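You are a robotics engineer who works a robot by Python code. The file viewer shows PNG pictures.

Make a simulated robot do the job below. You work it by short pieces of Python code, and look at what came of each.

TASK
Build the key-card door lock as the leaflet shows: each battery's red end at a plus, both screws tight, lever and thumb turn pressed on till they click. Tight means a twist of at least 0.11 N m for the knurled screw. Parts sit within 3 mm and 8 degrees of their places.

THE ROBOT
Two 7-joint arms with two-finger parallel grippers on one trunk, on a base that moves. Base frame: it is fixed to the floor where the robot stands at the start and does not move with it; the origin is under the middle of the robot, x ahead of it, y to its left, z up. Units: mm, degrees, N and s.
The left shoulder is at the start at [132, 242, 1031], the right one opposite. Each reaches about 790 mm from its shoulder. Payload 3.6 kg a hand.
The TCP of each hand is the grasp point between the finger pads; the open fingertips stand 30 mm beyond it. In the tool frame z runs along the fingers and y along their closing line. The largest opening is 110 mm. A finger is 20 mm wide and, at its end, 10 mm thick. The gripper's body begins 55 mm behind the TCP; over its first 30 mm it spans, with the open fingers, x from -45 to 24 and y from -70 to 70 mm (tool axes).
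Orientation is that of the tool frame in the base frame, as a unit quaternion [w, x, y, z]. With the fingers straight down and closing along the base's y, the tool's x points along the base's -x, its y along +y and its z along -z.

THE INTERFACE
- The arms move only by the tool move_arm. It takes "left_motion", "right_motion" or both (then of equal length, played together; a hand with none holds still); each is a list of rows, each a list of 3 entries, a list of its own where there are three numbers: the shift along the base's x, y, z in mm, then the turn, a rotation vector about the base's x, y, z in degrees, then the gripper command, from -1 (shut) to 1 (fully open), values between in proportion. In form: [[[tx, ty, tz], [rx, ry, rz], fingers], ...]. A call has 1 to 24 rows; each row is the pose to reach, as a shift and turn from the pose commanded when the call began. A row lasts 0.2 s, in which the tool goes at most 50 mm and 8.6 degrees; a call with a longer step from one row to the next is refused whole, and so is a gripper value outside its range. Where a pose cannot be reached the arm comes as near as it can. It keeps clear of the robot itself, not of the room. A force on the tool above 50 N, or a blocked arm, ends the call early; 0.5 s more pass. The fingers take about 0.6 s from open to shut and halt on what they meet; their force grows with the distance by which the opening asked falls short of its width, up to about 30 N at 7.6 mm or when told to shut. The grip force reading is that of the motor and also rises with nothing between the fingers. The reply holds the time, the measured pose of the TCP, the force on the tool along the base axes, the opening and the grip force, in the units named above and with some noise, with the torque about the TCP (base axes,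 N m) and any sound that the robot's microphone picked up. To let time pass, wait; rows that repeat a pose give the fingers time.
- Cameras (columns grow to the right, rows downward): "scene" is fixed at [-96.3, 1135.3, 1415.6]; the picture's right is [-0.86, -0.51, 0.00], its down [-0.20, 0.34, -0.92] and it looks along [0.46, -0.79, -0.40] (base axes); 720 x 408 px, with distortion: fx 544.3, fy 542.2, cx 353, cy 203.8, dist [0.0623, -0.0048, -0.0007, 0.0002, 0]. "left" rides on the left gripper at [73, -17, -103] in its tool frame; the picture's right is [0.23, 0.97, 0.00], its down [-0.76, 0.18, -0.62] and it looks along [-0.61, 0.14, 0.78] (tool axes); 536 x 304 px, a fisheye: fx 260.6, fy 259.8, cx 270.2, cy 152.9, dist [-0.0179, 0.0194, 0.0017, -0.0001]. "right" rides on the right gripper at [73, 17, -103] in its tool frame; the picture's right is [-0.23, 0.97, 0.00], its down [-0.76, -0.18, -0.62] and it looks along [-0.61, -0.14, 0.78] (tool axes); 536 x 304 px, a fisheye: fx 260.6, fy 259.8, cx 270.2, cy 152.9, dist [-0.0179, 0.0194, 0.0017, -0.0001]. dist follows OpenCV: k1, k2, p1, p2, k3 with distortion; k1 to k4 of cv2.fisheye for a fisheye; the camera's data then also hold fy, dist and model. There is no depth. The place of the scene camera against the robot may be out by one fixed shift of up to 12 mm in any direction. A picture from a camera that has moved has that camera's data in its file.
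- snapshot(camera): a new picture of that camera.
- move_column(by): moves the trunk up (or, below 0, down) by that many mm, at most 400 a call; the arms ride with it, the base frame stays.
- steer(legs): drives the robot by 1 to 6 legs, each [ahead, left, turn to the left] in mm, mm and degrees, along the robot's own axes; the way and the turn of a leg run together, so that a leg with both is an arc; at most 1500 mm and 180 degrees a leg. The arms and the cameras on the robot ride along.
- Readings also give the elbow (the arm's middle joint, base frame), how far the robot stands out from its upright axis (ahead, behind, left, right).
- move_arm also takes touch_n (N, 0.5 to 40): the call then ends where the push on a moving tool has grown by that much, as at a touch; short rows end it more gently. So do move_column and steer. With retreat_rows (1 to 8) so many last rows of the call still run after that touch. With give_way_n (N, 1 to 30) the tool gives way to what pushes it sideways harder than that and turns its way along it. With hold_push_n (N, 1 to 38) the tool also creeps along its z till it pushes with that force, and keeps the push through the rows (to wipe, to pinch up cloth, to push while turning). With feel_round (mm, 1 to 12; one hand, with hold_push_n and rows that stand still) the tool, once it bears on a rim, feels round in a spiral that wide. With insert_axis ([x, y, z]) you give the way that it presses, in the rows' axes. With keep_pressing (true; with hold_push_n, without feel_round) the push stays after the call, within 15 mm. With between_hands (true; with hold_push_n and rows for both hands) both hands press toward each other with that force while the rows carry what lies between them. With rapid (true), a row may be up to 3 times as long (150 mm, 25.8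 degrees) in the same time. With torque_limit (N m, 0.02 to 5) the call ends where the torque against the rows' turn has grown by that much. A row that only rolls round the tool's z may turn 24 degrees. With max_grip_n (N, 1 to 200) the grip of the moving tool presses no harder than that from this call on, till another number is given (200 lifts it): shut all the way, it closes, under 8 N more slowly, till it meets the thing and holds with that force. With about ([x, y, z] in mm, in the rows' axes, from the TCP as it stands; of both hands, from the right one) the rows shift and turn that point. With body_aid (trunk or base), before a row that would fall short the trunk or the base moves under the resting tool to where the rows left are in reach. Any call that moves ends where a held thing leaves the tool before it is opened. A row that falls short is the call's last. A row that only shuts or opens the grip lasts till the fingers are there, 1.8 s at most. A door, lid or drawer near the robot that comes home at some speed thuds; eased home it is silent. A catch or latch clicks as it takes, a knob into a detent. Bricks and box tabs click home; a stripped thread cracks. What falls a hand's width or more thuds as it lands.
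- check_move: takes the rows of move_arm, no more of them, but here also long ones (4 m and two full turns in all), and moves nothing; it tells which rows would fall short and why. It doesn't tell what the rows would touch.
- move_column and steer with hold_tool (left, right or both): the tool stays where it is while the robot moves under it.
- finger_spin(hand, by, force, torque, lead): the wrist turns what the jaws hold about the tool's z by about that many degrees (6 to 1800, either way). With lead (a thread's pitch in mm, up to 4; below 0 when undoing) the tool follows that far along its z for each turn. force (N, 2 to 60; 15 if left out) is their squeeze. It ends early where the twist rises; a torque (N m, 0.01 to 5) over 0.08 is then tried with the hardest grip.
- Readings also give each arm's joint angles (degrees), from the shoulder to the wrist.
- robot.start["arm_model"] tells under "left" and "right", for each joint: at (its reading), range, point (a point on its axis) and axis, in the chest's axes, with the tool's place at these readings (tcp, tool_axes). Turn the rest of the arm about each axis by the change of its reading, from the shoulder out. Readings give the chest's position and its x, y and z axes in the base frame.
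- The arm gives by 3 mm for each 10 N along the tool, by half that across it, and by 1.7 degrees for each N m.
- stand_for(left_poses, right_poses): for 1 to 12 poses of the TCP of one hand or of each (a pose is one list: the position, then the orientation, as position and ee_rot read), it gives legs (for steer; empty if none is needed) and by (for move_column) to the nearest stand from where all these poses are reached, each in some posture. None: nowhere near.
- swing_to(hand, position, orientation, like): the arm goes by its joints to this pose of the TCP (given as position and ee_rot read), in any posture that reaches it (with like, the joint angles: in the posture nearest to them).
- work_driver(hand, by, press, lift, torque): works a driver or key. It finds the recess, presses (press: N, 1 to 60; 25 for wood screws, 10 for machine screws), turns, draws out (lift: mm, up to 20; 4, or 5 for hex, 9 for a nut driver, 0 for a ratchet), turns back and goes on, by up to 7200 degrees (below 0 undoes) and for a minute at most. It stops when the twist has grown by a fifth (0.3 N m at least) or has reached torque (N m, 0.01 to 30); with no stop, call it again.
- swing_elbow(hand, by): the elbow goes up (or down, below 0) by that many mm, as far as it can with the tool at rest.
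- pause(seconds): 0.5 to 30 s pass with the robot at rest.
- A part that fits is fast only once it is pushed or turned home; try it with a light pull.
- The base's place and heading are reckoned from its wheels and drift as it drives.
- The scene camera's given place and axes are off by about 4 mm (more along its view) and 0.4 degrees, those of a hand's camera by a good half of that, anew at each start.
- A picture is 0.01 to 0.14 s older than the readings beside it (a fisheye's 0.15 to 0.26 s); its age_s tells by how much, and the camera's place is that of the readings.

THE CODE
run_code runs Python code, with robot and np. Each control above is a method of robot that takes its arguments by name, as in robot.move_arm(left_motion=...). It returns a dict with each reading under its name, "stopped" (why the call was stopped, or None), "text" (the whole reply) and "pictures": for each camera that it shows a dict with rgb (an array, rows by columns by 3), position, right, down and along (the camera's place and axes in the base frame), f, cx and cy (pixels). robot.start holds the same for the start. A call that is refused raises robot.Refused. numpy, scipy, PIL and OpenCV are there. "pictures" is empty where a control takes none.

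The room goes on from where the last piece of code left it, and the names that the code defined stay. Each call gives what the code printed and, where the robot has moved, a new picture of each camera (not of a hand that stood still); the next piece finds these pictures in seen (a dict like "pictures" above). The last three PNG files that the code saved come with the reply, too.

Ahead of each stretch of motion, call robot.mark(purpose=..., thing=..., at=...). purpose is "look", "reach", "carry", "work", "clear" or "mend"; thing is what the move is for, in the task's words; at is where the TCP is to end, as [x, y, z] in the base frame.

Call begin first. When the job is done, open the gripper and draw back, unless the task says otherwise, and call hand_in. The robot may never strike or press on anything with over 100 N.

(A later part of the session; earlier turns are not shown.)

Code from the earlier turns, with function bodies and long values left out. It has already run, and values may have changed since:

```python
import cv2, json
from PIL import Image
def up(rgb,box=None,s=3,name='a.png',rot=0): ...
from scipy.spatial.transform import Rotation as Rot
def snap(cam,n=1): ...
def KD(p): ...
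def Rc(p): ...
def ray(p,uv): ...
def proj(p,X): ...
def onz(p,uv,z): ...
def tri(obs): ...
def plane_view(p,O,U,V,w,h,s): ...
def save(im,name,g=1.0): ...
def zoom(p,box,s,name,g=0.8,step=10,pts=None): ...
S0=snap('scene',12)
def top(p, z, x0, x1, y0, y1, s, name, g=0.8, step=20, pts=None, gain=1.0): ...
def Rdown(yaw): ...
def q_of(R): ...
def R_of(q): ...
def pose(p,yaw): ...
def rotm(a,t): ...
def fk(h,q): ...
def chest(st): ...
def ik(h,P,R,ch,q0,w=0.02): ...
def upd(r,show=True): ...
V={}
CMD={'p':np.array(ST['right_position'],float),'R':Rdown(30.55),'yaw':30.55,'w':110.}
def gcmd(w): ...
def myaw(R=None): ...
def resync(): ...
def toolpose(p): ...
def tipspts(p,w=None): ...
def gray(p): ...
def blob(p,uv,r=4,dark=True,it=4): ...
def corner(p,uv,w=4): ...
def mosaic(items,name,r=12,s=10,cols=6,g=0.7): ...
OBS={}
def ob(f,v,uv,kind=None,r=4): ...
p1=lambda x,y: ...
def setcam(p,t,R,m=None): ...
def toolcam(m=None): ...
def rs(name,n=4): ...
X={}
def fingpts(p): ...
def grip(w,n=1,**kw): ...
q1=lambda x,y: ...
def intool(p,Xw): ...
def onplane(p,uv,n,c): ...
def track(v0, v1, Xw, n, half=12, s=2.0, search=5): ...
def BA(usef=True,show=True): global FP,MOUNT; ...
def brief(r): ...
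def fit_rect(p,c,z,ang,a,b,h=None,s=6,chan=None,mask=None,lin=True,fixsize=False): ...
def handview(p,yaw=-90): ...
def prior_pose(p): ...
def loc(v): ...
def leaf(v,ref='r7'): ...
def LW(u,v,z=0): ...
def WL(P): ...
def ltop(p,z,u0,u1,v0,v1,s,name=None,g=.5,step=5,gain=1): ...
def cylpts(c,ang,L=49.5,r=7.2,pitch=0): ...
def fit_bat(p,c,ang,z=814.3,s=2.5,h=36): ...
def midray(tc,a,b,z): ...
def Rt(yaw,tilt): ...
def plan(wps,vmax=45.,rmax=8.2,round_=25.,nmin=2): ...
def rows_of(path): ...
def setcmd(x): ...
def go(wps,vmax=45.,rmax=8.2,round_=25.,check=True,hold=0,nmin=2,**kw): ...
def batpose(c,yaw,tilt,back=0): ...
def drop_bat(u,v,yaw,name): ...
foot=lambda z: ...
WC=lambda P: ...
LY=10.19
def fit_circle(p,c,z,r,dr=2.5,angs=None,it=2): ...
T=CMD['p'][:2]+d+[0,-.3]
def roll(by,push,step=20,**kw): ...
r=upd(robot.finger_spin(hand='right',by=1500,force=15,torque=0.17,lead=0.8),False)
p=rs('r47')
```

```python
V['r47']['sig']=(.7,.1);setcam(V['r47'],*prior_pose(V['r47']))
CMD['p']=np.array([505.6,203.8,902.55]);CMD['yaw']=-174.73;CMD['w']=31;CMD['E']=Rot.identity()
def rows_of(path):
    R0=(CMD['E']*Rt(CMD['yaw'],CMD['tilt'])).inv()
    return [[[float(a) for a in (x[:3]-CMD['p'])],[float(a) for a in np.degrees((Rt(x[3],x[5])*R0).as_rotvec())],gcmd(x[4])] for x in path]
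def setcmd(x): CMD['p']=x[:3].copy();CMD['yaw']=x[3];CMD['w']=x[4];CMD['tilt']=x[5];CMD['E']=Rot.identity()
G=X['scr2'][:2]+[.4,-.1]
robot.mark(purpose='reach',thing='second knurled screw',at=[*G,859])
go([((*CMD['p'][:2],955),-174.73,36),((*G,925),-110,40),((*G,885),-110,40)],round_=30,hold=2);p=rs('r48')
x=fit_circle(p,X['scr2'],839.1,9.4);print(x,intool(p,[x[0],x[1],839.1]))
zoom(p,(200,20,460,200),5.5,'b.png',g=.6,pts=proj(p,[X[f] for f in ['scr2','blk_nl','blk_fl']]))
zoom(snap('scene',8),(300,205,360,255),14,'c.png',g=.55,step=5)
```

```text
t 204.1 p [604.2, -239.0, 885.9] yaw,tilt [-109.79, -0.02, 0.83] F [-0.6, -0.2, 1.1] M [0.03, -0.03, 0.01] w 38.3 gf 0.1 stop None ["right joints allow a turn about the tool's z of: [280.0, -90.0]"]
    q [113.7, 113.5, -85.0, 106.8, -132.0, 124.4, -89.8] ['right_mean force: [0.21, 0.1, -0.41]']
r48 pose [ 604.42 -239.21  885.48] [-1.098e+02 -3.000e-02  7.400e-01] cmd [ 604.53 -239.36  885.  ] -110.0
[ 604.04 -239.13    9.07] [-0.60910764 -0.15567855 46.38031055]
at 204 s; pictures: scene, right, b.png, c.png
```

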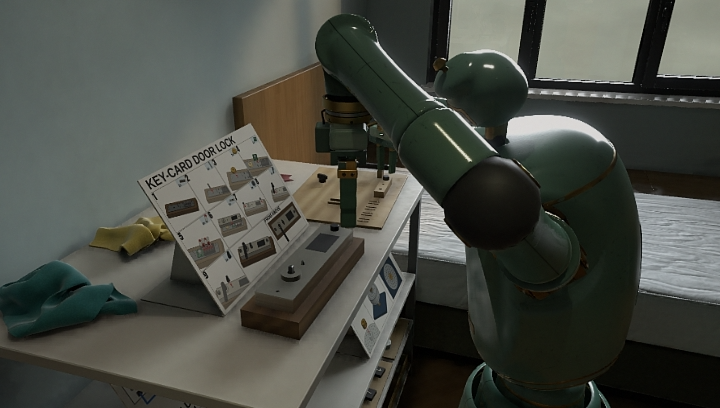

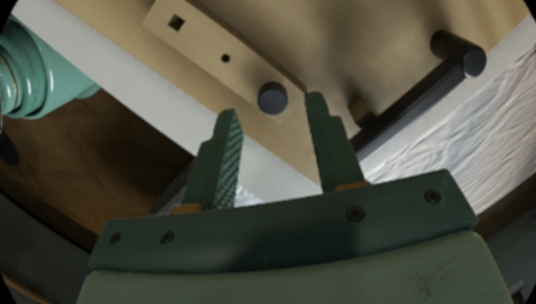

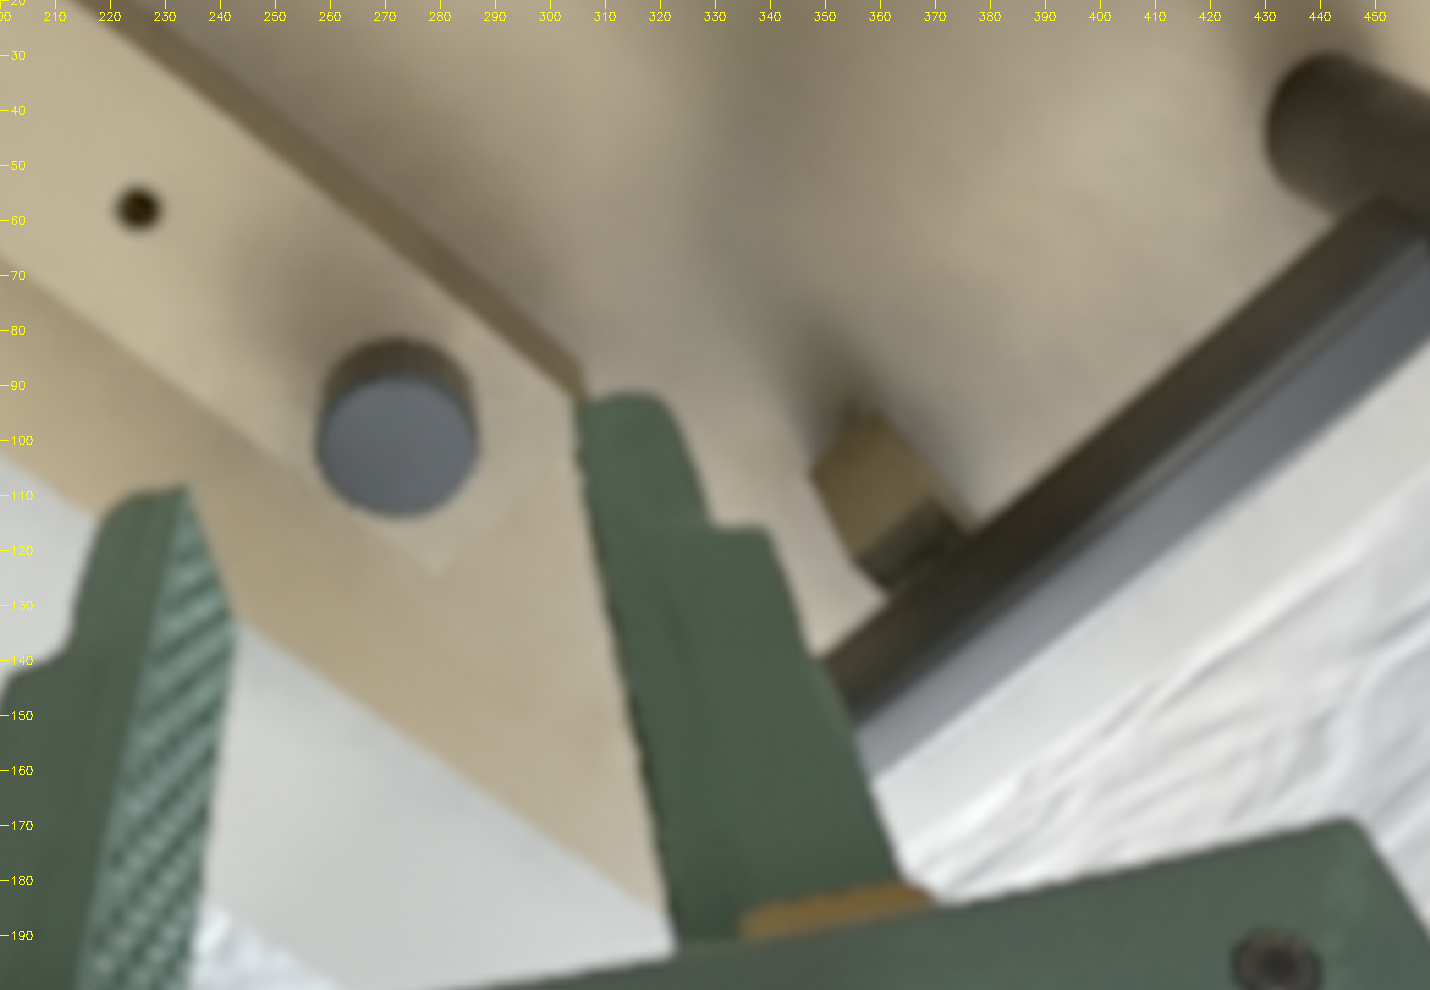

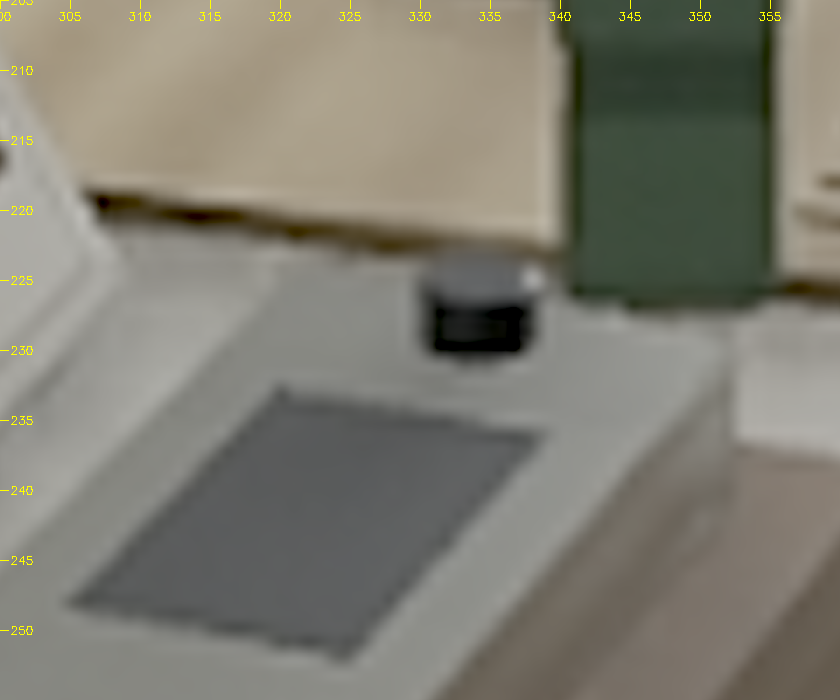

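```python
CMD['E']=Rot.from_rotvec(np.radians([.58,0,.1]))
G=np.array([604.3,-239.3])
go([((*G,858.7),-110,32)],vmax=20)
r=grip(0,max_grip_n=200);p=rs('r49')
print(fit_circle(handview(p),(0,0),-19.8,9.4))
T=X['postL'][:2]
robot.mark(purpose='carry',thing='second knurled screw',at=[*T,905])
go([((*G,935),-110,0),(LW(0,0,975),-85,0),((*T,972),-80,0),((*T,935),-80,0)],round_=25,hold=2);p=rs('r50');leaf('r50');loc('r50')
print(fit_circle(handview(p),(0,0),-19.8,9.4))
zoom(p,(220,50,330,160),9,'a.png',g=.6,pts=proj(p,[X['postL'],X['postL']+[0,0,2.5]]))
```

```text
t 205.3 p [604.4, -239.0, 858.8] yaw,tilt [-109.95, -0.25, -0.04] F [-0.2, 0.7, 0.2] M [-0.01, 0.0, -0.01] w 31.4 gf 0.1 stop None ["right joints allow a turn about the tool's z of: [280.0, -90.0]"]
    q [114.5, 113.9, -90.4, 107.5, -130.7, 118.4, -86.0] []
t 205.9 p [604.0, -239.3, 859.2] yaw,tilt [-109.79, -0.25, -0.04] F [-0.4, -0.1, -0.1] M [0.01, 0.02, 0.01] w 18.3 gf 30.2 stop None ["right joints allow a turn about the tool's z of: [280.0, -90.0]"]
    q [114.4, 113.9, -90.3, 107.5, -130.7, 118.5, -86.2] ['right_mean force: [0.05, -0.19, -0.17]']
r49 pose [ 604.06 -239.36  858.95] [-109.77   -0.3    -0.11] cmd [ 604.3 -239.3  858.7] -110.0
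[-0.42 -0.97  9.09]
t 210.6 p [455.9, 474.7, 934.9] yaw,tilt [-79.86, 0.18, -0.15] F [-0.3, -0.5, -0.1] M [0.0, 0.02, -0.04] w 18.3 gf 29.6 stop None ["right joints allow a turn about the tool's z of: [230.0, -130.0]"]
    q [116.4, -7.8, -83.3, 63.3, -127.6, 122.5, -39.9] ['right_mean force: [-0.12, 0.31, -0.41]']
r50 pose [456.74 475.06 935.31] [-79.92   0.19  -0.13] cmd [456.91 475.21 935.  ] -80.0
loc r50 [456.67 474.8  935.42] [-79.94, 0.19, -0.14] minus cmd [-0.24 -0.41  0.42] n 3 rms px 0.07
[-0.19 -1.11  9.14]
at 211 s; pictures: scene, right, a.png
```

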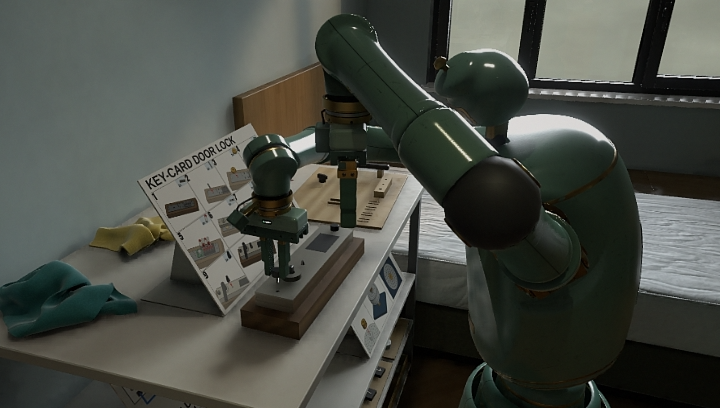

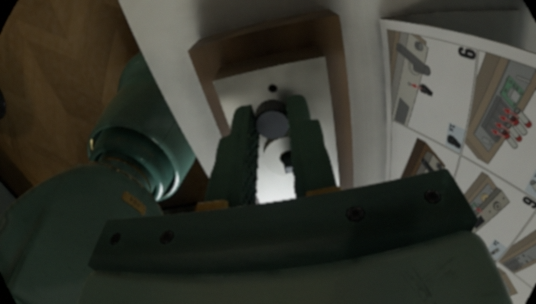

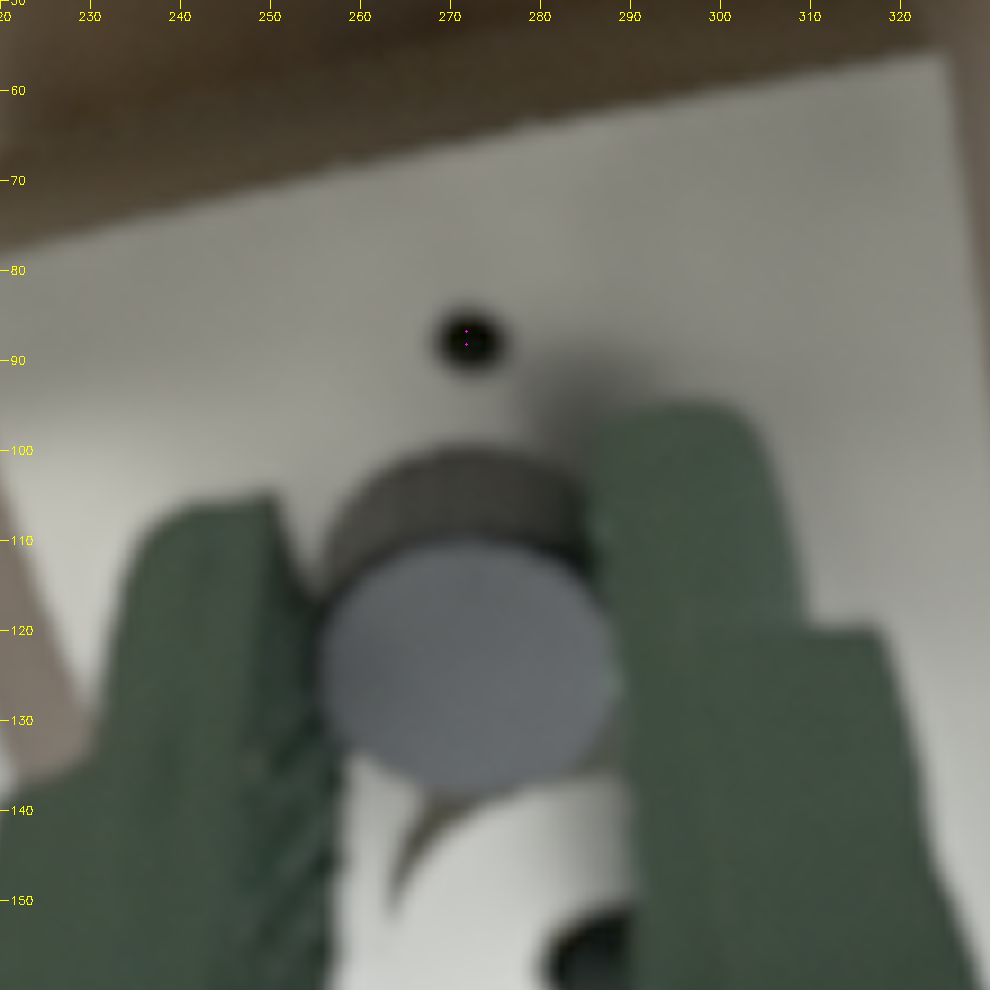

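```python
p=V['r50'];Hc=onz(p,blob(p,(272.2,87.8),7),870);Hc=(Hc+X['postL'])/2;d=(Hc-(p['t']+p['R']@[-.95,-.15,49]))[:2];print(Hc,d)
T=CMD['p'][:2]+d+[0,-.4]
r=go([((*T,925),-80,0),((*T,900),-80,0)],vmax=2.5,round_=2,touch_n=4)
p=rs('r51');p['sig']=(.7,.1);leaf('r51');loc('r51')
zoom(snap('scene',8),(250,255,310,305),14,'c.png',g=.55,step=5)
```

```text
[457.14983797 475.25653277 868.71465907] [0.29255296 1.53822642]
t 214.2 p [457.0, 475.1, 903.3] yaw,tilt [-79.86, 0.1, -0.23] F [-1.3, -1.9, -1.3] M [-0.04, 0.05, 0.04] w 18.3 gf 30.0 stop stopped in row 16 (right hand): the force on the tool changed by as much as was asked; the commanded pose now lies on the row's line, as far along as the tool got ["right joints allow a turn about the tool's z of: [220.0, -140.0]"]
    q [112.0, -7.6, -82.7, 64.7, -131.1, 121.2, -38.6] []
    now [457.21 476.35 903.86]
r51 pose [457.19 476.08 903.85] [-79.88   0.08  -0.31] cmd [457.21 476.35 903.86] -80.0
loc r51 [457.11 475.46 903.74] [-79.87, 0.07, -0.3] minus cmd [-0.1  -0.89 -0.11] n 3 rms px 0.06
at 214 s; pictures: scene, right, c.png
```

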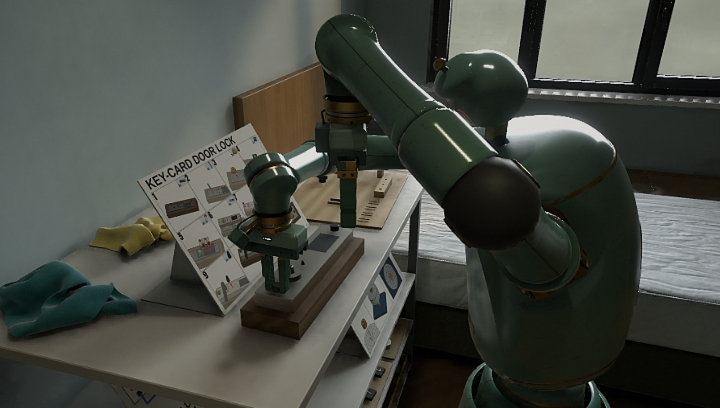

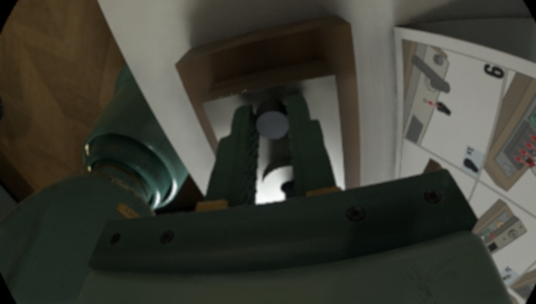

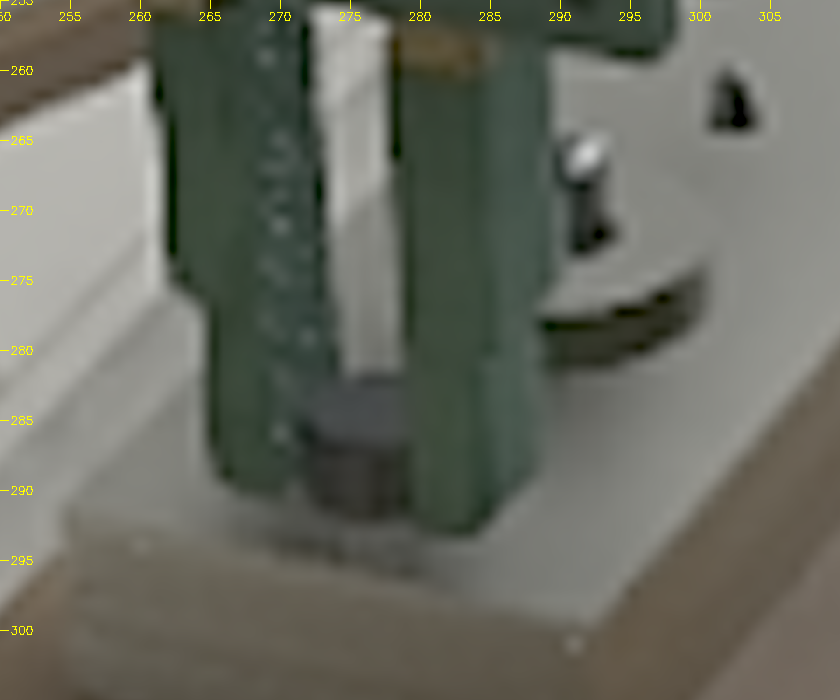

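```python
robot.mark(purpose='work',thing='second knurled screw',at=[457.1,475.3,902])
ab=Rdown(-80).apply([-.85,-.1,0]);axis=CMD['p'][:2]+ab[:2]+[-.1,-.2]
r=roll(200,4,about=[float(ab[0]),float(ab[1]),0.])
assert not r['stopped']
CMD['p'][:2]+=(ab-Rot.from_euler('z',-200,degrees=True).apply(ab))[:2];CMD['p'][2]=(r['right_position'][2]+toolpose(snap('right'))[0][2])/2
d=axis-CMD['p'][:2];print(d,CMD['p'])
r=upd(robot.move_arm(right_motion=[[[0,0,0],[0,0,0],gcmd(28)],[[float(d[0]),float(d[1]),.8],[0,0,0],gcmd(28)]]),False);brief(r);CMD['p']+=[d[0],d[1],.8]
r=upd(robot.finger_spin(hand='right',by=1600,force=15,torque=0.17,lead=0.7),False);brief(r)
p=rs('r52');p['sig']=(.7,.1);setcam(p,*prior_pose(p));print(p['t']);zoom(p,(200,40,350,170),7,'a.png',g=.5)
```

```text
t 216.7 p [457.0, 474.6, 902.9] yaw,tilt [80.18, 0.04, 0.48] F [-0.9, 3.6, 4.2] M [-0.01, 0.04, 0.0] w 18.3 gf 29.7 stop None ["right joints allow a turn about the tool's z of: [20.0, -340.0]"]
    q [100.2, -10.3, -64.7, 65.8, -165.0, 142.3, 145.5] []
[0.14608173 0.61972177] [457.01039714 474.6745376  902.61590213]
t 217.9 p [457.4, 475.2, 903.1] yaw,tilt [80.02, 0.04, 0.48] F [0.5, -0.1, 0.5] M [0.02, 0.03, 0.0] w 28.4 gf 0.0 stop None ["right joints allow a turn about the tool's z of: [20.0, -340.0]"]
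    q [100.3, -10.3, -64.8, 65.8, -165.0, 142.4, 145.6] []
t 276.8 p [456.8, 474.4, 901.8] yaw,tilt [-120.0, -0.1, -0.06] F [0.2, -0.2, -0.5] M [0.01, -0.02, 0.0] w 30.4 gf 0.1 stop the twist at the wrist rose to the torque asked for ['fingers rolled: 1277.0', 'strokes: 10', 'stopped: the twist at the wrist rose to the torque asked for']
    q [126.6, -8.4, -105.1, 65.1, -96.1, 98.8, 9.6] ['right_mean force: [0.17, 0.27, -0.15]']
r52 pose [457.07 475.26 903.21] [-1.2001e+02 -1.0000e-01 -4.0000e-02] cmd [457.16 475.29 903.42] -280.0
[456.7923544  475.17250854 902.90741143]
at 277 s; pictures: scene, right, a.png
```

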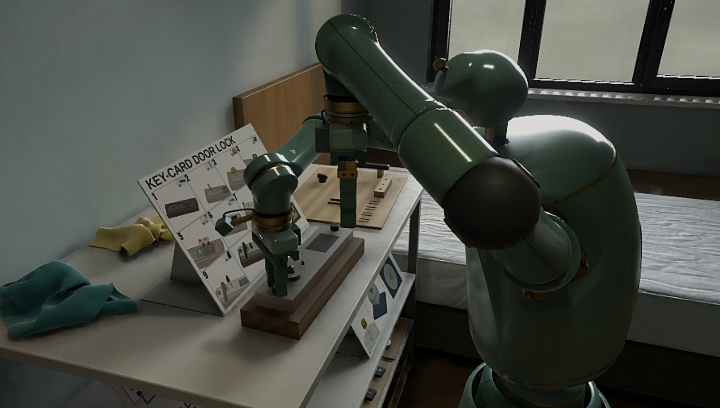

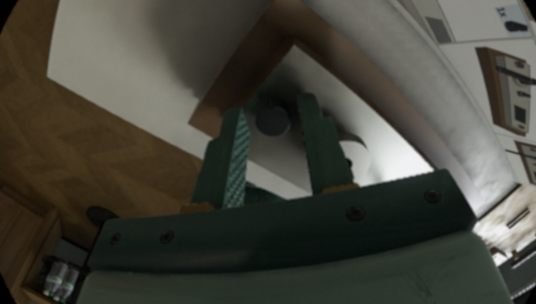

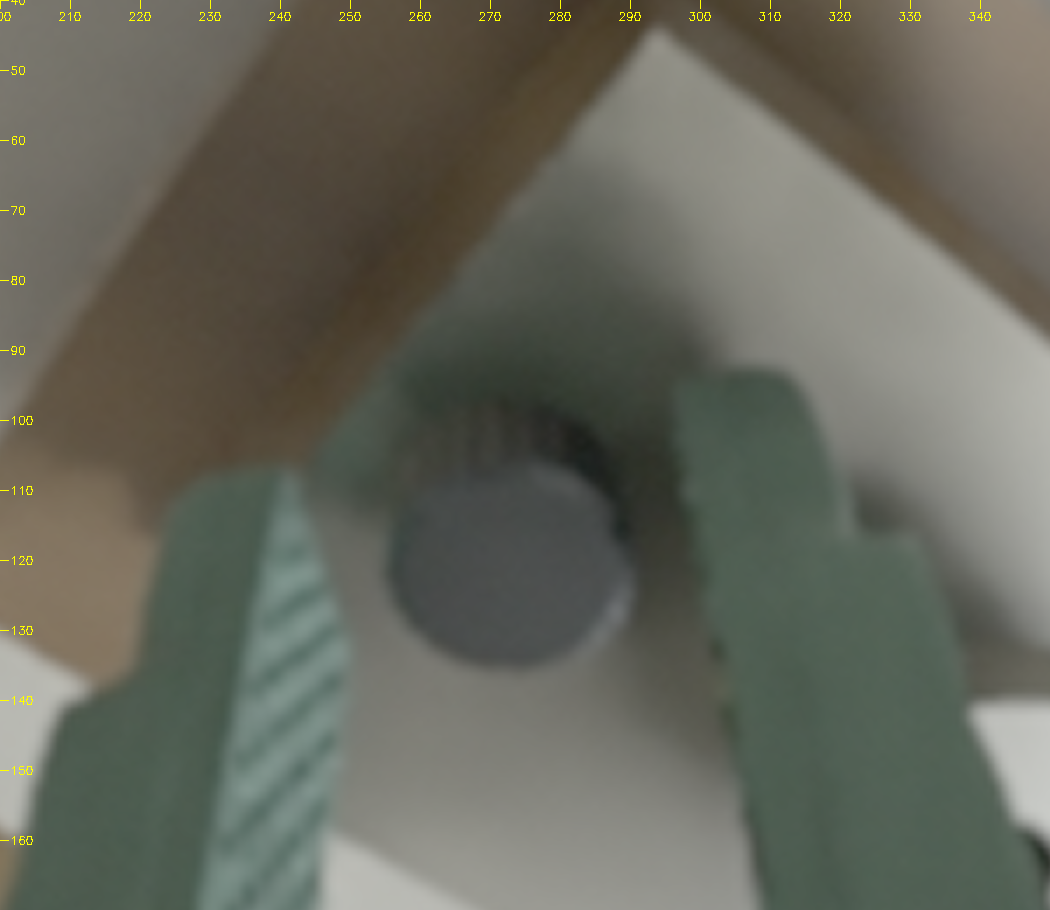

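```python
CMD['p']=np.array([456.9,475.2,902.4]);CMD['yaw']=-120.0;CMD['w']=31
robot.mark(purpose='reach',thing='lever',at=[738,-274,853])
go([((*CMD['p'][:2],950),-120,45),(LW(-5,45,952),-123,60)],round_=15,hold=2);p=rs('r53');leaf('r53');loc('r53')
go([((560,60,960),-140,60),((738,-274,945),-164.5,50),((738,-274,900),-164.5,50)],round_=40,hold=2);rs('r54')
zoom(p,(150,10,340,150),8,'a.png',g=.55,pts=proj(p,[X['sptop'],X['shaft']]))
zoom(V['r54'],(200,40,350,205),7,'b.png',g=.55)
zoom(snap('scene',8),(250,250,320,305),14,'c.png',g=.55,step=5)
```

```text
t 278.3 p [468.6, 383.2, 951.8] yaw,tilt [-123.13, -0.26, 0.25] F [0.5, 0.7, 1.0] M [-0.01, 0.04, 0.0] w 60.5 gf 0.0 stop None ["right joints allow a turn about the tool's z of: [150.0, -190.0]"]
    q [134.2, 9.9, -102.1, 89.5, -95.1, 100.3, 17.9] ['right_mean force: [-0.43, -0.51, -0.15]']
r53 pose [468.54 382.9  952.06] [-123.09   -0.27    0.27] cmd [468.53 382.72 952.  ] -123.0
loc r53 [469.22 382.79 952.93] [-123.08, -0.17, 0.21] minus cmd [0.69 0.07 0.93] n 4 rms px 0.26
t 282.6 p [737.9, -274.5, 900.9] yaw,tilt [-164.71, 0.2, 0.26] F [0.5, 0.5, 0.3] M [0.01, 0.01, -0.01] w 51.3 gf 0.1 stop None ["right joints allow a turn about the tool's z of: [220.0, -110.0]"]
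    q [137.4, 89.1, -107.4, 64.9, -138.4, 125.4, -53.5] ['right_mean force: [0.19, 0.32, -0.19]']
r54 pose [ 738.06 -274.05  900.51] [-164.71    0.18    0.23] cmd [ 738. -274.  900.] -164.5
at 283 s; pictures: scene, right, a.png, b.png, c.png
```

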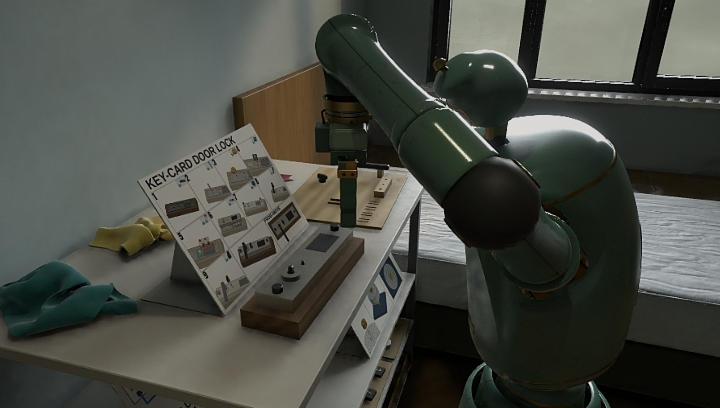

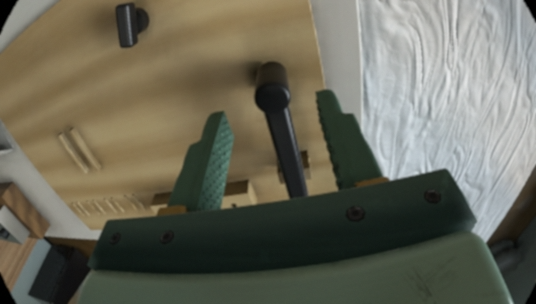

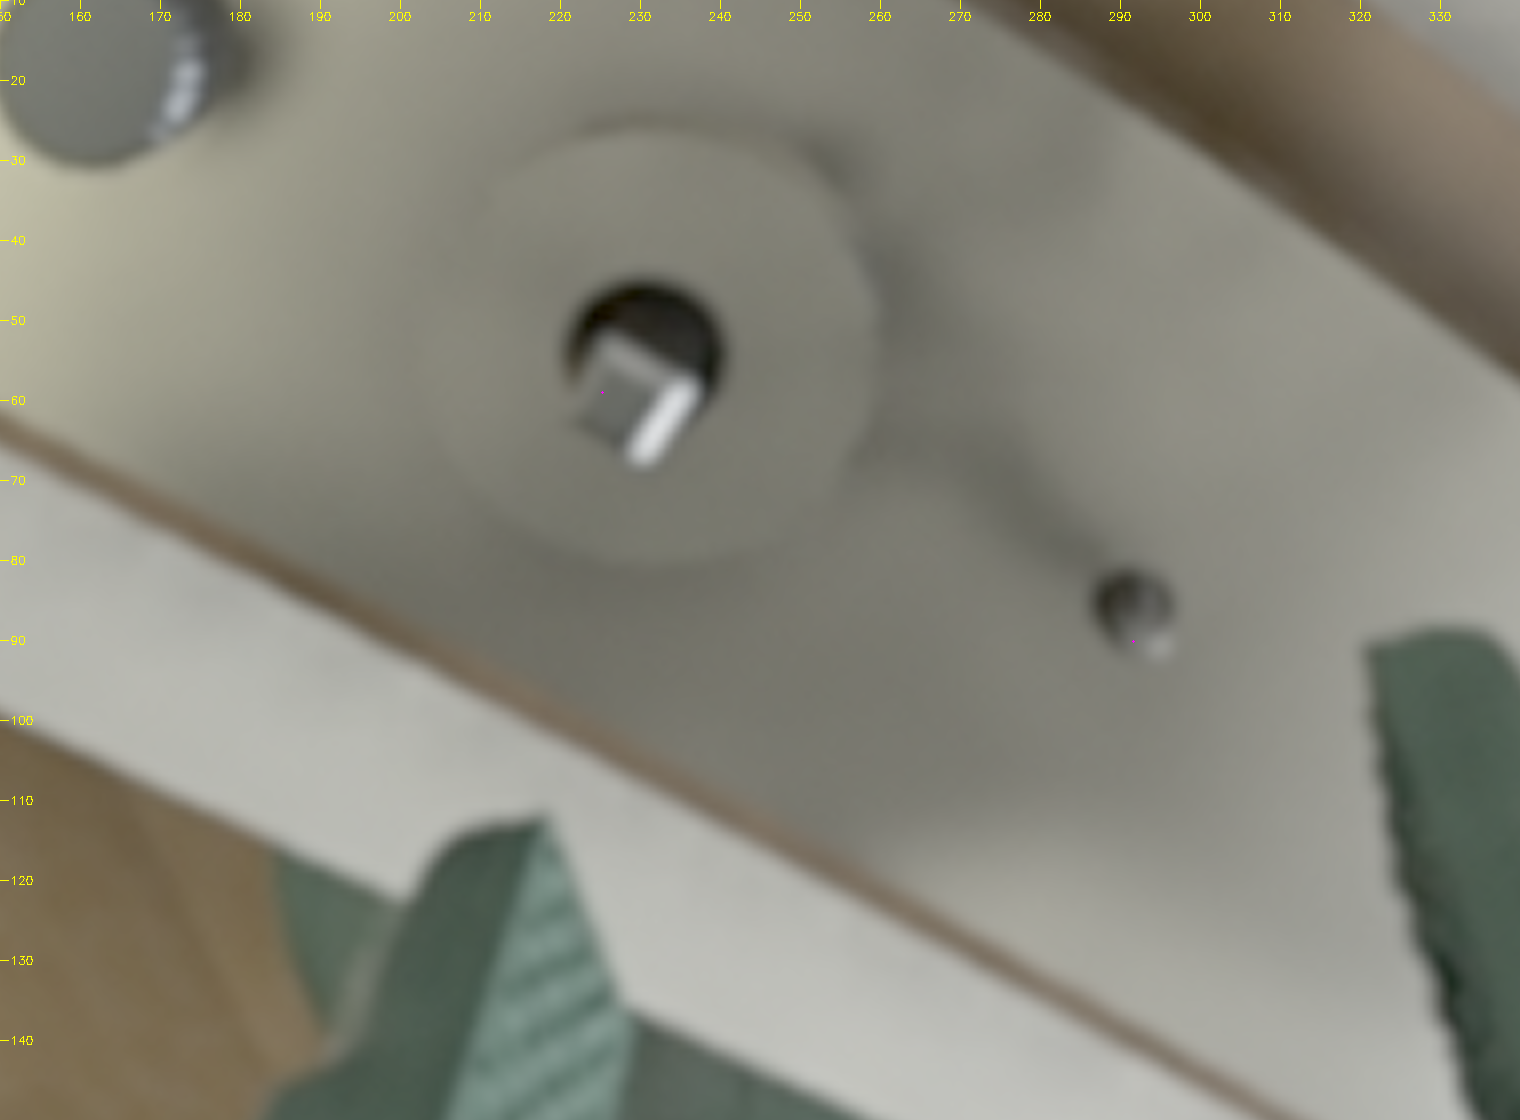

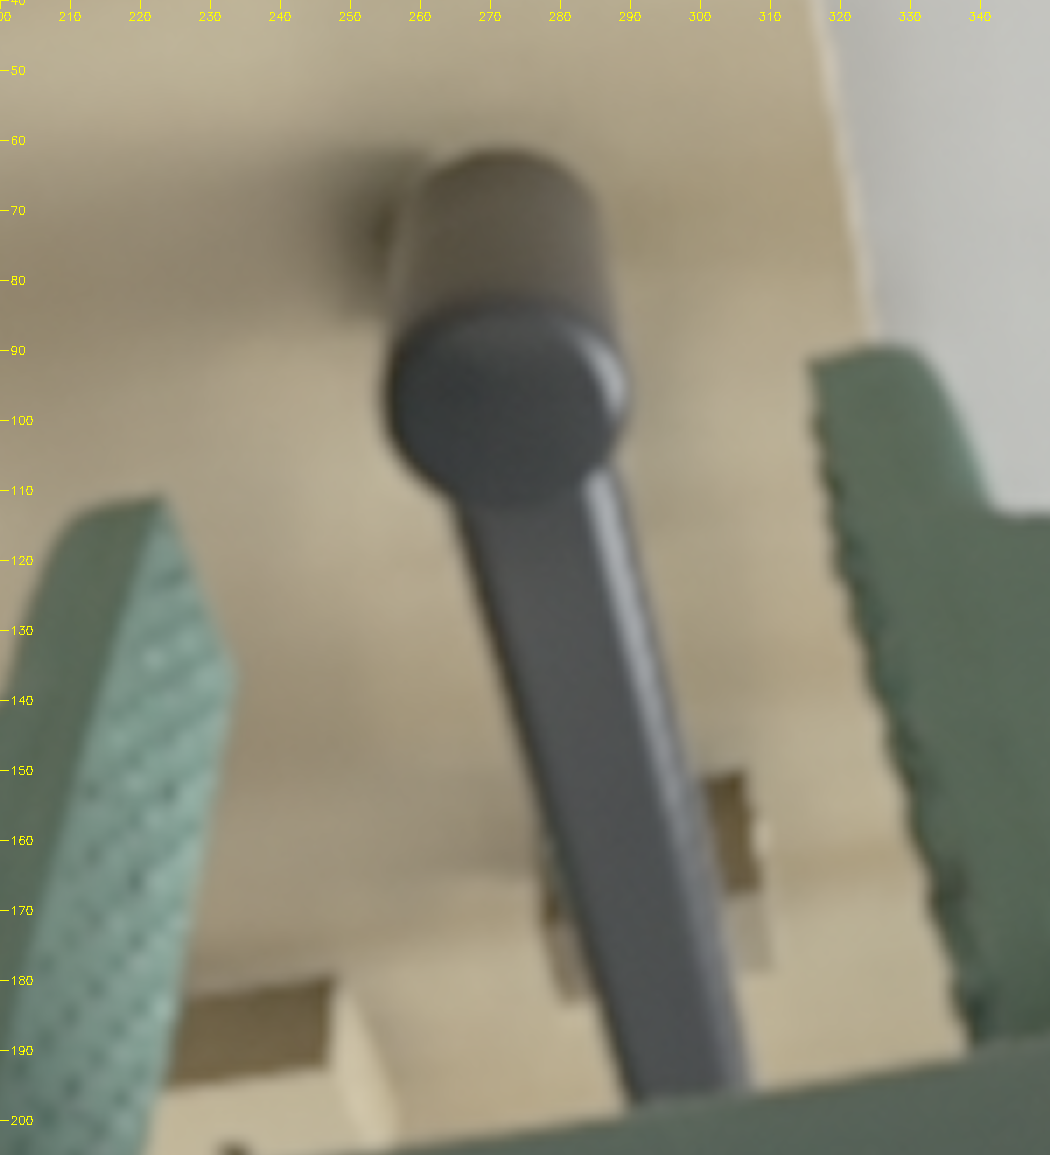

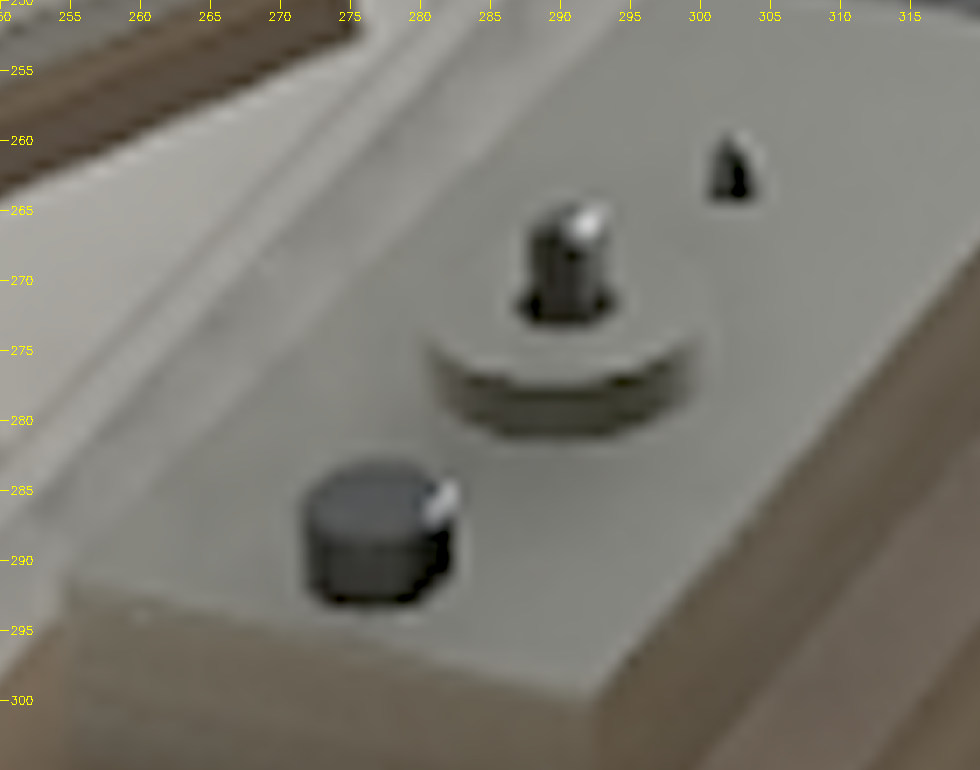

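```python
ob('shaft','r53',(294.3,89.9));ob('shaft','r40',(260.8,108.6));V['r53']['sig']=(.6,.07)
BA(show=['shaft','r53','postL','postR'])
p=V['r53']
for z in (878,880): x=fit_circle(p,LW(0,82),z,7.2);print(z,x,WL([x[0],x[1],z]).tolist())
print(WL(X['shaft']).tolist(),WL(onz(p,(228,60),895.5)).tolist())
ltop(p,894.7,-10,10,70,92,30,'a.png',step=2)
ims=[]
for z in (807.5,851):
    ims.append(np.hstack([top(V[v],z,715,765,-298,-248,9,None,step=5,g=.55) for v in ['r54','r48','r17']]))
Image.fromarray(np.vstack(ims)).save('b.png')
for v in ['r54','r48','r17','r42']:
    d=V[v]['position']-[740,-273,0];a0=np.degrees(np.arctan2(d[1],d[0]));print(v,fit_circle(V[v],(740,-273.5),807.5,11,angs=np.arange(a0-75,a0+76,5)))
top(V['r54'],845,620,760,-320,-250,7,'c.png',step=10,g=.55);
```

```text
mount [ 1.12 -0.41  1.39  0.15 -0.04  0.06] +- [0.21 0.18 0.99 0.05 0.06 0.05] fing [ 0.98  9.43 29.27] cost 105.1 479
   blk_fl [ 591.99 -139.26  824.22] [0.3 0.4 1.5] n 5 maxres 1.0 r1
   postR [505.94 203.4  866.77] [0.2 0.2 1.1] n 5 maxres 0.36 r1
   postL [456.91 475.22 867.46] [0.2 0.2 1.3] n 8 maxres 0.21 r15
   shaft [475.99 369.07 878.89] [0.2 0.4 1.3] n 5 maxres 0.5 r11
   r53 [468.59 384.13 954.43] [ 0.02  0.67  2.28 -0.03 -0.07 -0.02]
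878 [465.7  421.01   6.34] [-1.01, 83.19, 878.0]
880 [465.17 421.24   7.21] [-1.49, 83.51, 880.0]
[-0.07, 30.25, 878.89] [-0.27, 83.47, 895.5]
r54 [ 738.43 -273.74   11.58]
r48 [ 739.59 -274.02   11.63]
r17 [ 738.34 -273.75   11.44]
r42 [ 739.67 -273.61   11.45]
at 283 s; pictures: a.png, b.png, c.png
```

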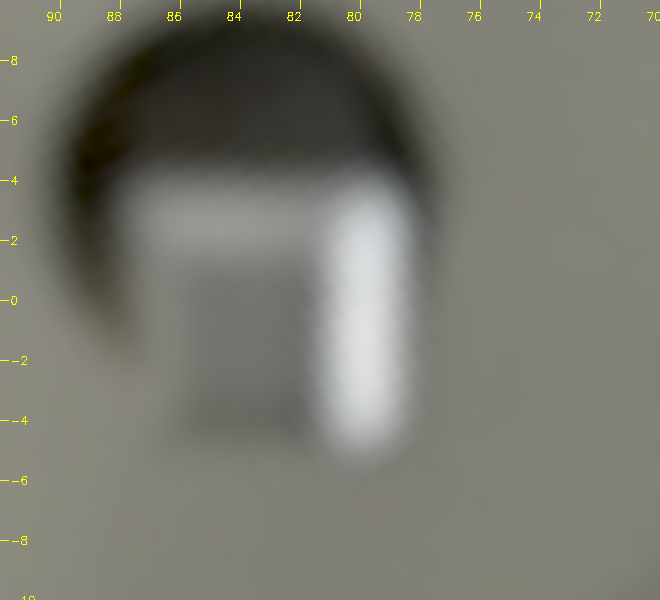

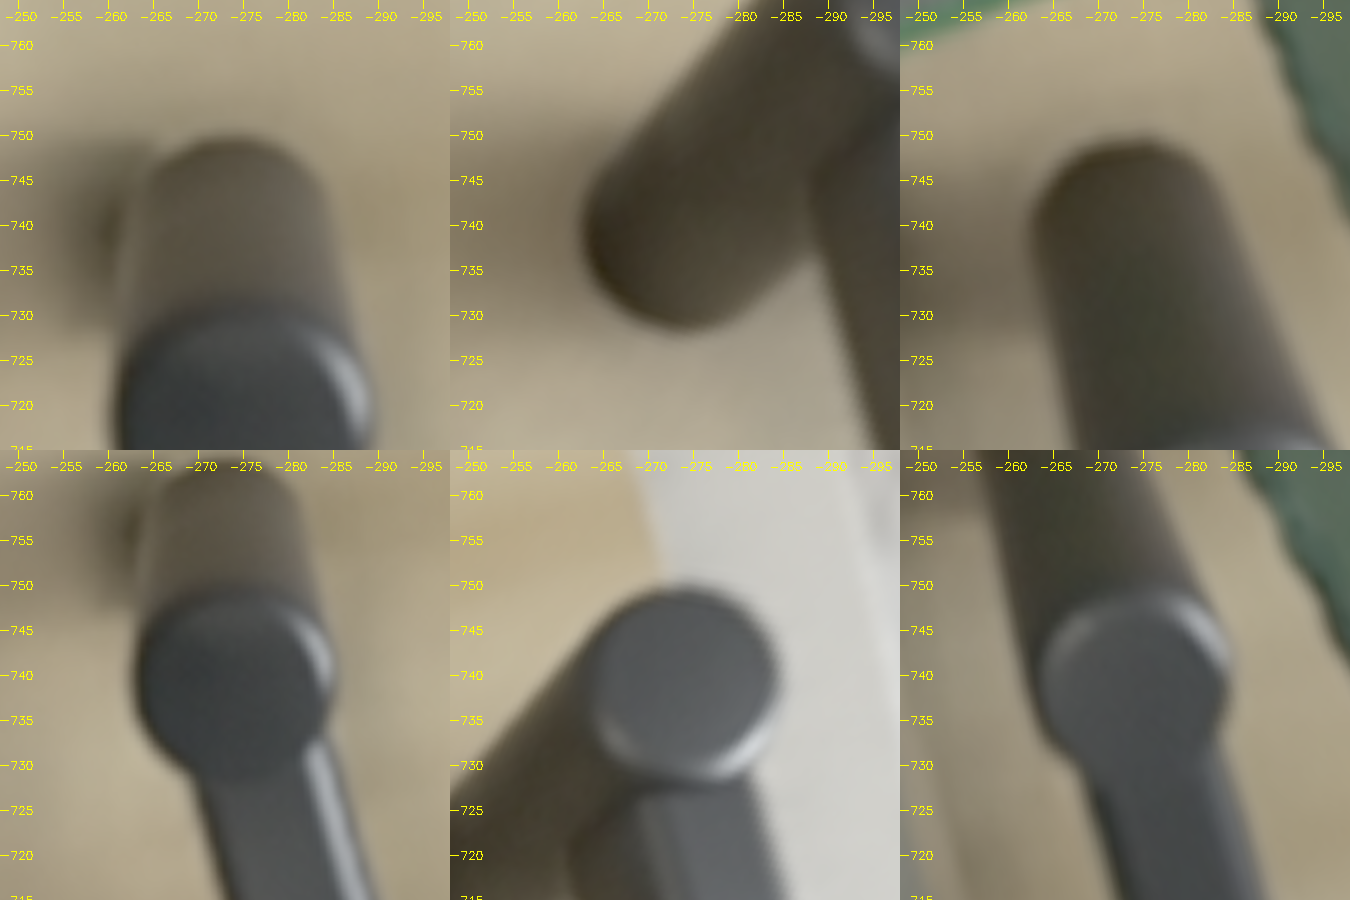

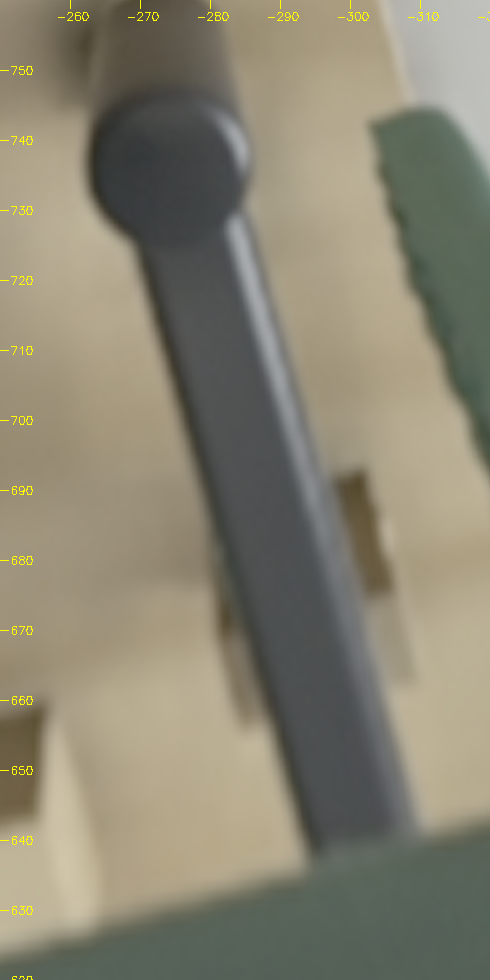

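```python
p=V['r53']
print([(f,OBS[f]['r53'].round(1)) for f in OBS if 'r53' in OBS[f]])
for f in OBS:
    if f.startswith('l') or f=='thumbp': OBS[f].pop('r53',None)
X['rose']=LW(0,82.15,878.7);X['headL']=X['postL']*[1,1,0]+[0,0,882]
x=fit_circle(p,X['headL'],881.5,9.6,dr=1.6);print(x);ob('headL','r53',proj(p,[x[0],x[1],881.5]))
x=fit_circle(p,(465.5,421.2),878.7,7,dr=1.5,angs=np.arange(-70,110,5));print(x);ob('rose','r53',proj(p,[x[0],x[1],878.7]));print(OBS['rose'])
loc('r53');SPT=onz(p,(228,60),895.3);print(WL(SPT).tolist(),SPT)
Sn=snap('scene',8)
for box in [(232,298,262,335),(285,312,315,345),(350,232,372,258)]:
    a=gray(S0)[box[1]:box[3],box[0]:box[2]];b=gray(Sn)[box[1]:box[3],box[0]:box[2]]
    print(cv2.findTransformECC(a,b,np.eye(2,3,dtype=np.float32),cv2.MOTION_TRANSLATION)[1][:,2])
CMD['E']=Rot.from_rotvec(np.radians([.2,0,-.1]))
G=np.array([739.0,-273.8])
go([((*G,849.5),-164.5,36)],vmax=25)
r=grip(0,max_grip_n=200);p=rs('r55')
top(handview(p,-180),1,-60,30,-30,30,12,'a.png',step=5,g=.5);
```

```text
[('thumbp', array([505.2,  86. ])), ('lsL', array([491.1,  62.5])), ('shaft', array([294.3,  89.9])), ('lf_k', array([455.5,  13.3])), ('lf_l', array([468.1,  35.8]))]
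[455.68 476.85   9.92]
[465.03 421.18   7.07]
{'r53': array([230.69896161,  54.28206574])}
loc r53 [468.69 383.18 951.78] [-123.13, -0.27, 0.25] minus cmd [ 0.16  0.46 -0.22] n 3 rms px 0.76
[0.5, 82.63, 895.3] [467.28914638 420.72558947 895.3       ]
[ 0.04608215 -0.4889061 ]
[-0.21153449 -0.1693331 ]
[-0.07683191 -0.13825268]
t 284.0 p [739.2, -272.8, 849.4] yaw,tilt [-164.71, 0.23, 0.03] F [0.0, -0.5, -0.1] M [-0.02, 0.0, 0.0] w 35.5 gf 0.0 stop None ["right joints allow a turn about the tool's z of: [210.0, -120.0]"]
    q [130.6, 90.2, -110.5, 66.2, -127.2, 111.5, -45.0] []
t 284.6 p [738.9, -273.3, 849.5] yaw,tilt [-164.71, 0.23, 0.03] F [-0.4, 0.9, 0.2] M [-0.02, -0.02, -0.01] w 23.6 gf 30.0 stop None ["right joints allow a turn about the tool's z of: [210.0, -120.0]"]
    q [130.7, 90.3, -110.4, 66.3, -127.3, 111.6, -45.1] ['right_mean force: [-0.02, 0.28, 0.08]']
r55 pose [ 738.89 -273.64  849.62] [-1.6474e+02  2.6000e-01  4.0000e-02] cmd [ 739.  -273.8  849.5] -164.5
at 285 s; pictures: scene, right, a.png
```

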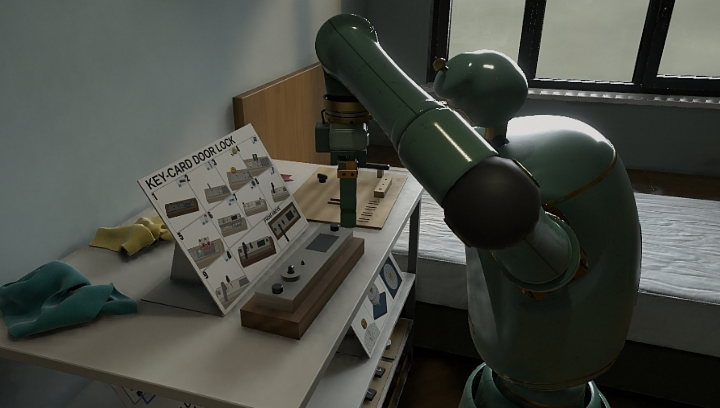

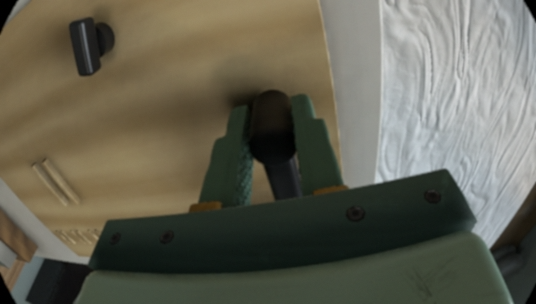

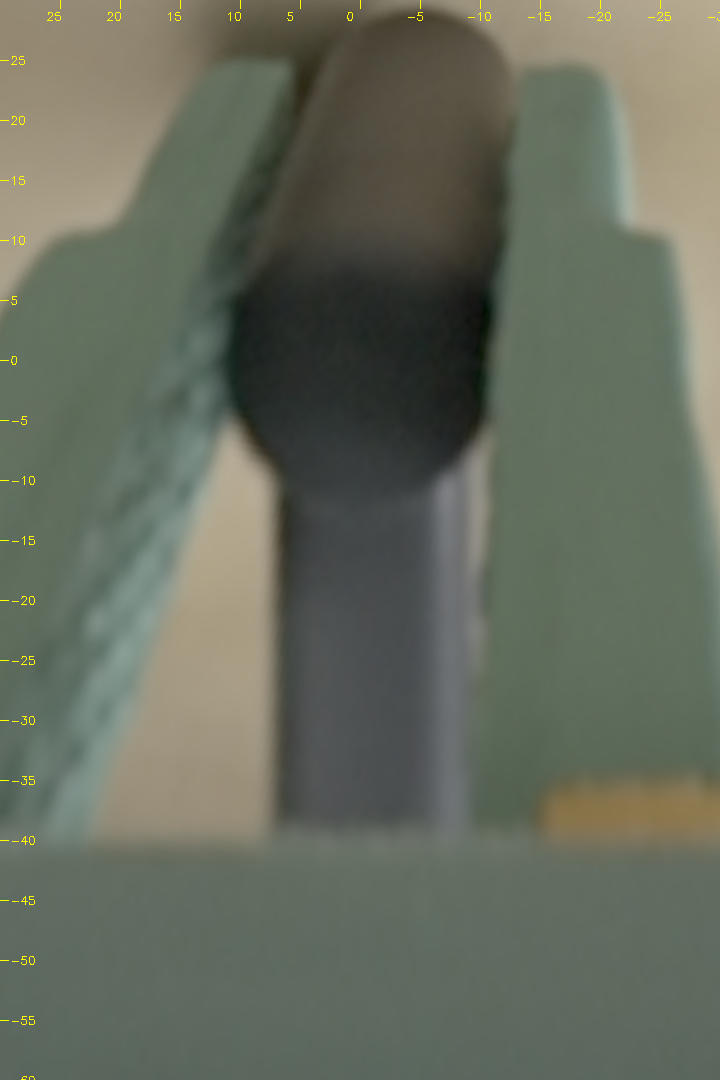

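```python
print(fit_circle(handview(V['r55'],-180),(0,0),-42.1,11,angs=np.arange(-75,60,5)))
T=LW(.5,82.4)[:2];ly=LY-180+.2
robot.mark(purpose='carry',thing='lever',at=[*T,921])
go([((*G,935),-164.5,0),((560,50,985),-167,0),((*T,985),ly,0)],round_=40,vmax=40,hold=2);p=rs('r56')
print(fit_circle(handview(p,-180),(0,0),-42.1,11,angs=np.arange(-75,60,5)))
zoom(p,(170,20,380,200),7,'a.png',g=.55,pts=proj(p,[X['rose'],X['headL'],X['shaft'],SPT]))
Sn=snap('scene',8);L3=snap('left',8)
def edge(p): g=np.log(cv2.GaussianBlur(gray(p),(0,0),.8)+10);return np.hypot(cv2.Sobel(g,cv2.CV_32F,1,0),cv2.Sobel(g,cv2.CV_32F,0,1))
def cmp(a,b,box,s):
    o=[cv2.resize(edge(q)[box[1]:box[3],box[0]:box[2]],None,fx=s,fy=s,interpolation=cv2.INTER_CUBIC) for q in (a,b)];return np.dstack([o[0],o[1],o[1]])*130
save(cmp(S0,Sn,(215,215,380,350),8),'c.png')
```

```text
[-1.78  0.26 12.08]
rows 25
t 289.7 p [467.9, 419.9, 985.6] yaw,tilt [-169.22, 0.46, 0.04] F [-0.5, -0.3, -1.2] M [0.05, -0.03, -0.01] w 23.6 gf 30.1 stop None ["right joints allow a turn about the tool's z of: [140.0, -220.0]"]
    q [127.5, 3.1, -89.3, 76.4, -111.9, 118.4, 54.2] []
t 290.0 p [467.9, 420.0, 985.5] yaw,tilt [-169.22, 0.46, 0.04] F [0.1, -0.6, -1.4] M [0.03, -0.08, 0.02] w 23.6 gf 30.3 stop None ["right joints allow a turn about the tool's z of: [140.0, -220.0]"]
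    q [127.5, 3.1, -89.3, 76.4, -111.9, 118.4, 54.2] ['right_mean force: [0.09, 0.43, -1.54]']
r56 pose [467.5  420.63 985.23] [-1.6923e+02  3.7000e-01  3.0000e-02] cmd [467.33 420.5  985.  ] -169.61
[-1.33  0.21 11.8 ]
at 290 s; pictures: scene, right, a.png, c.png
```

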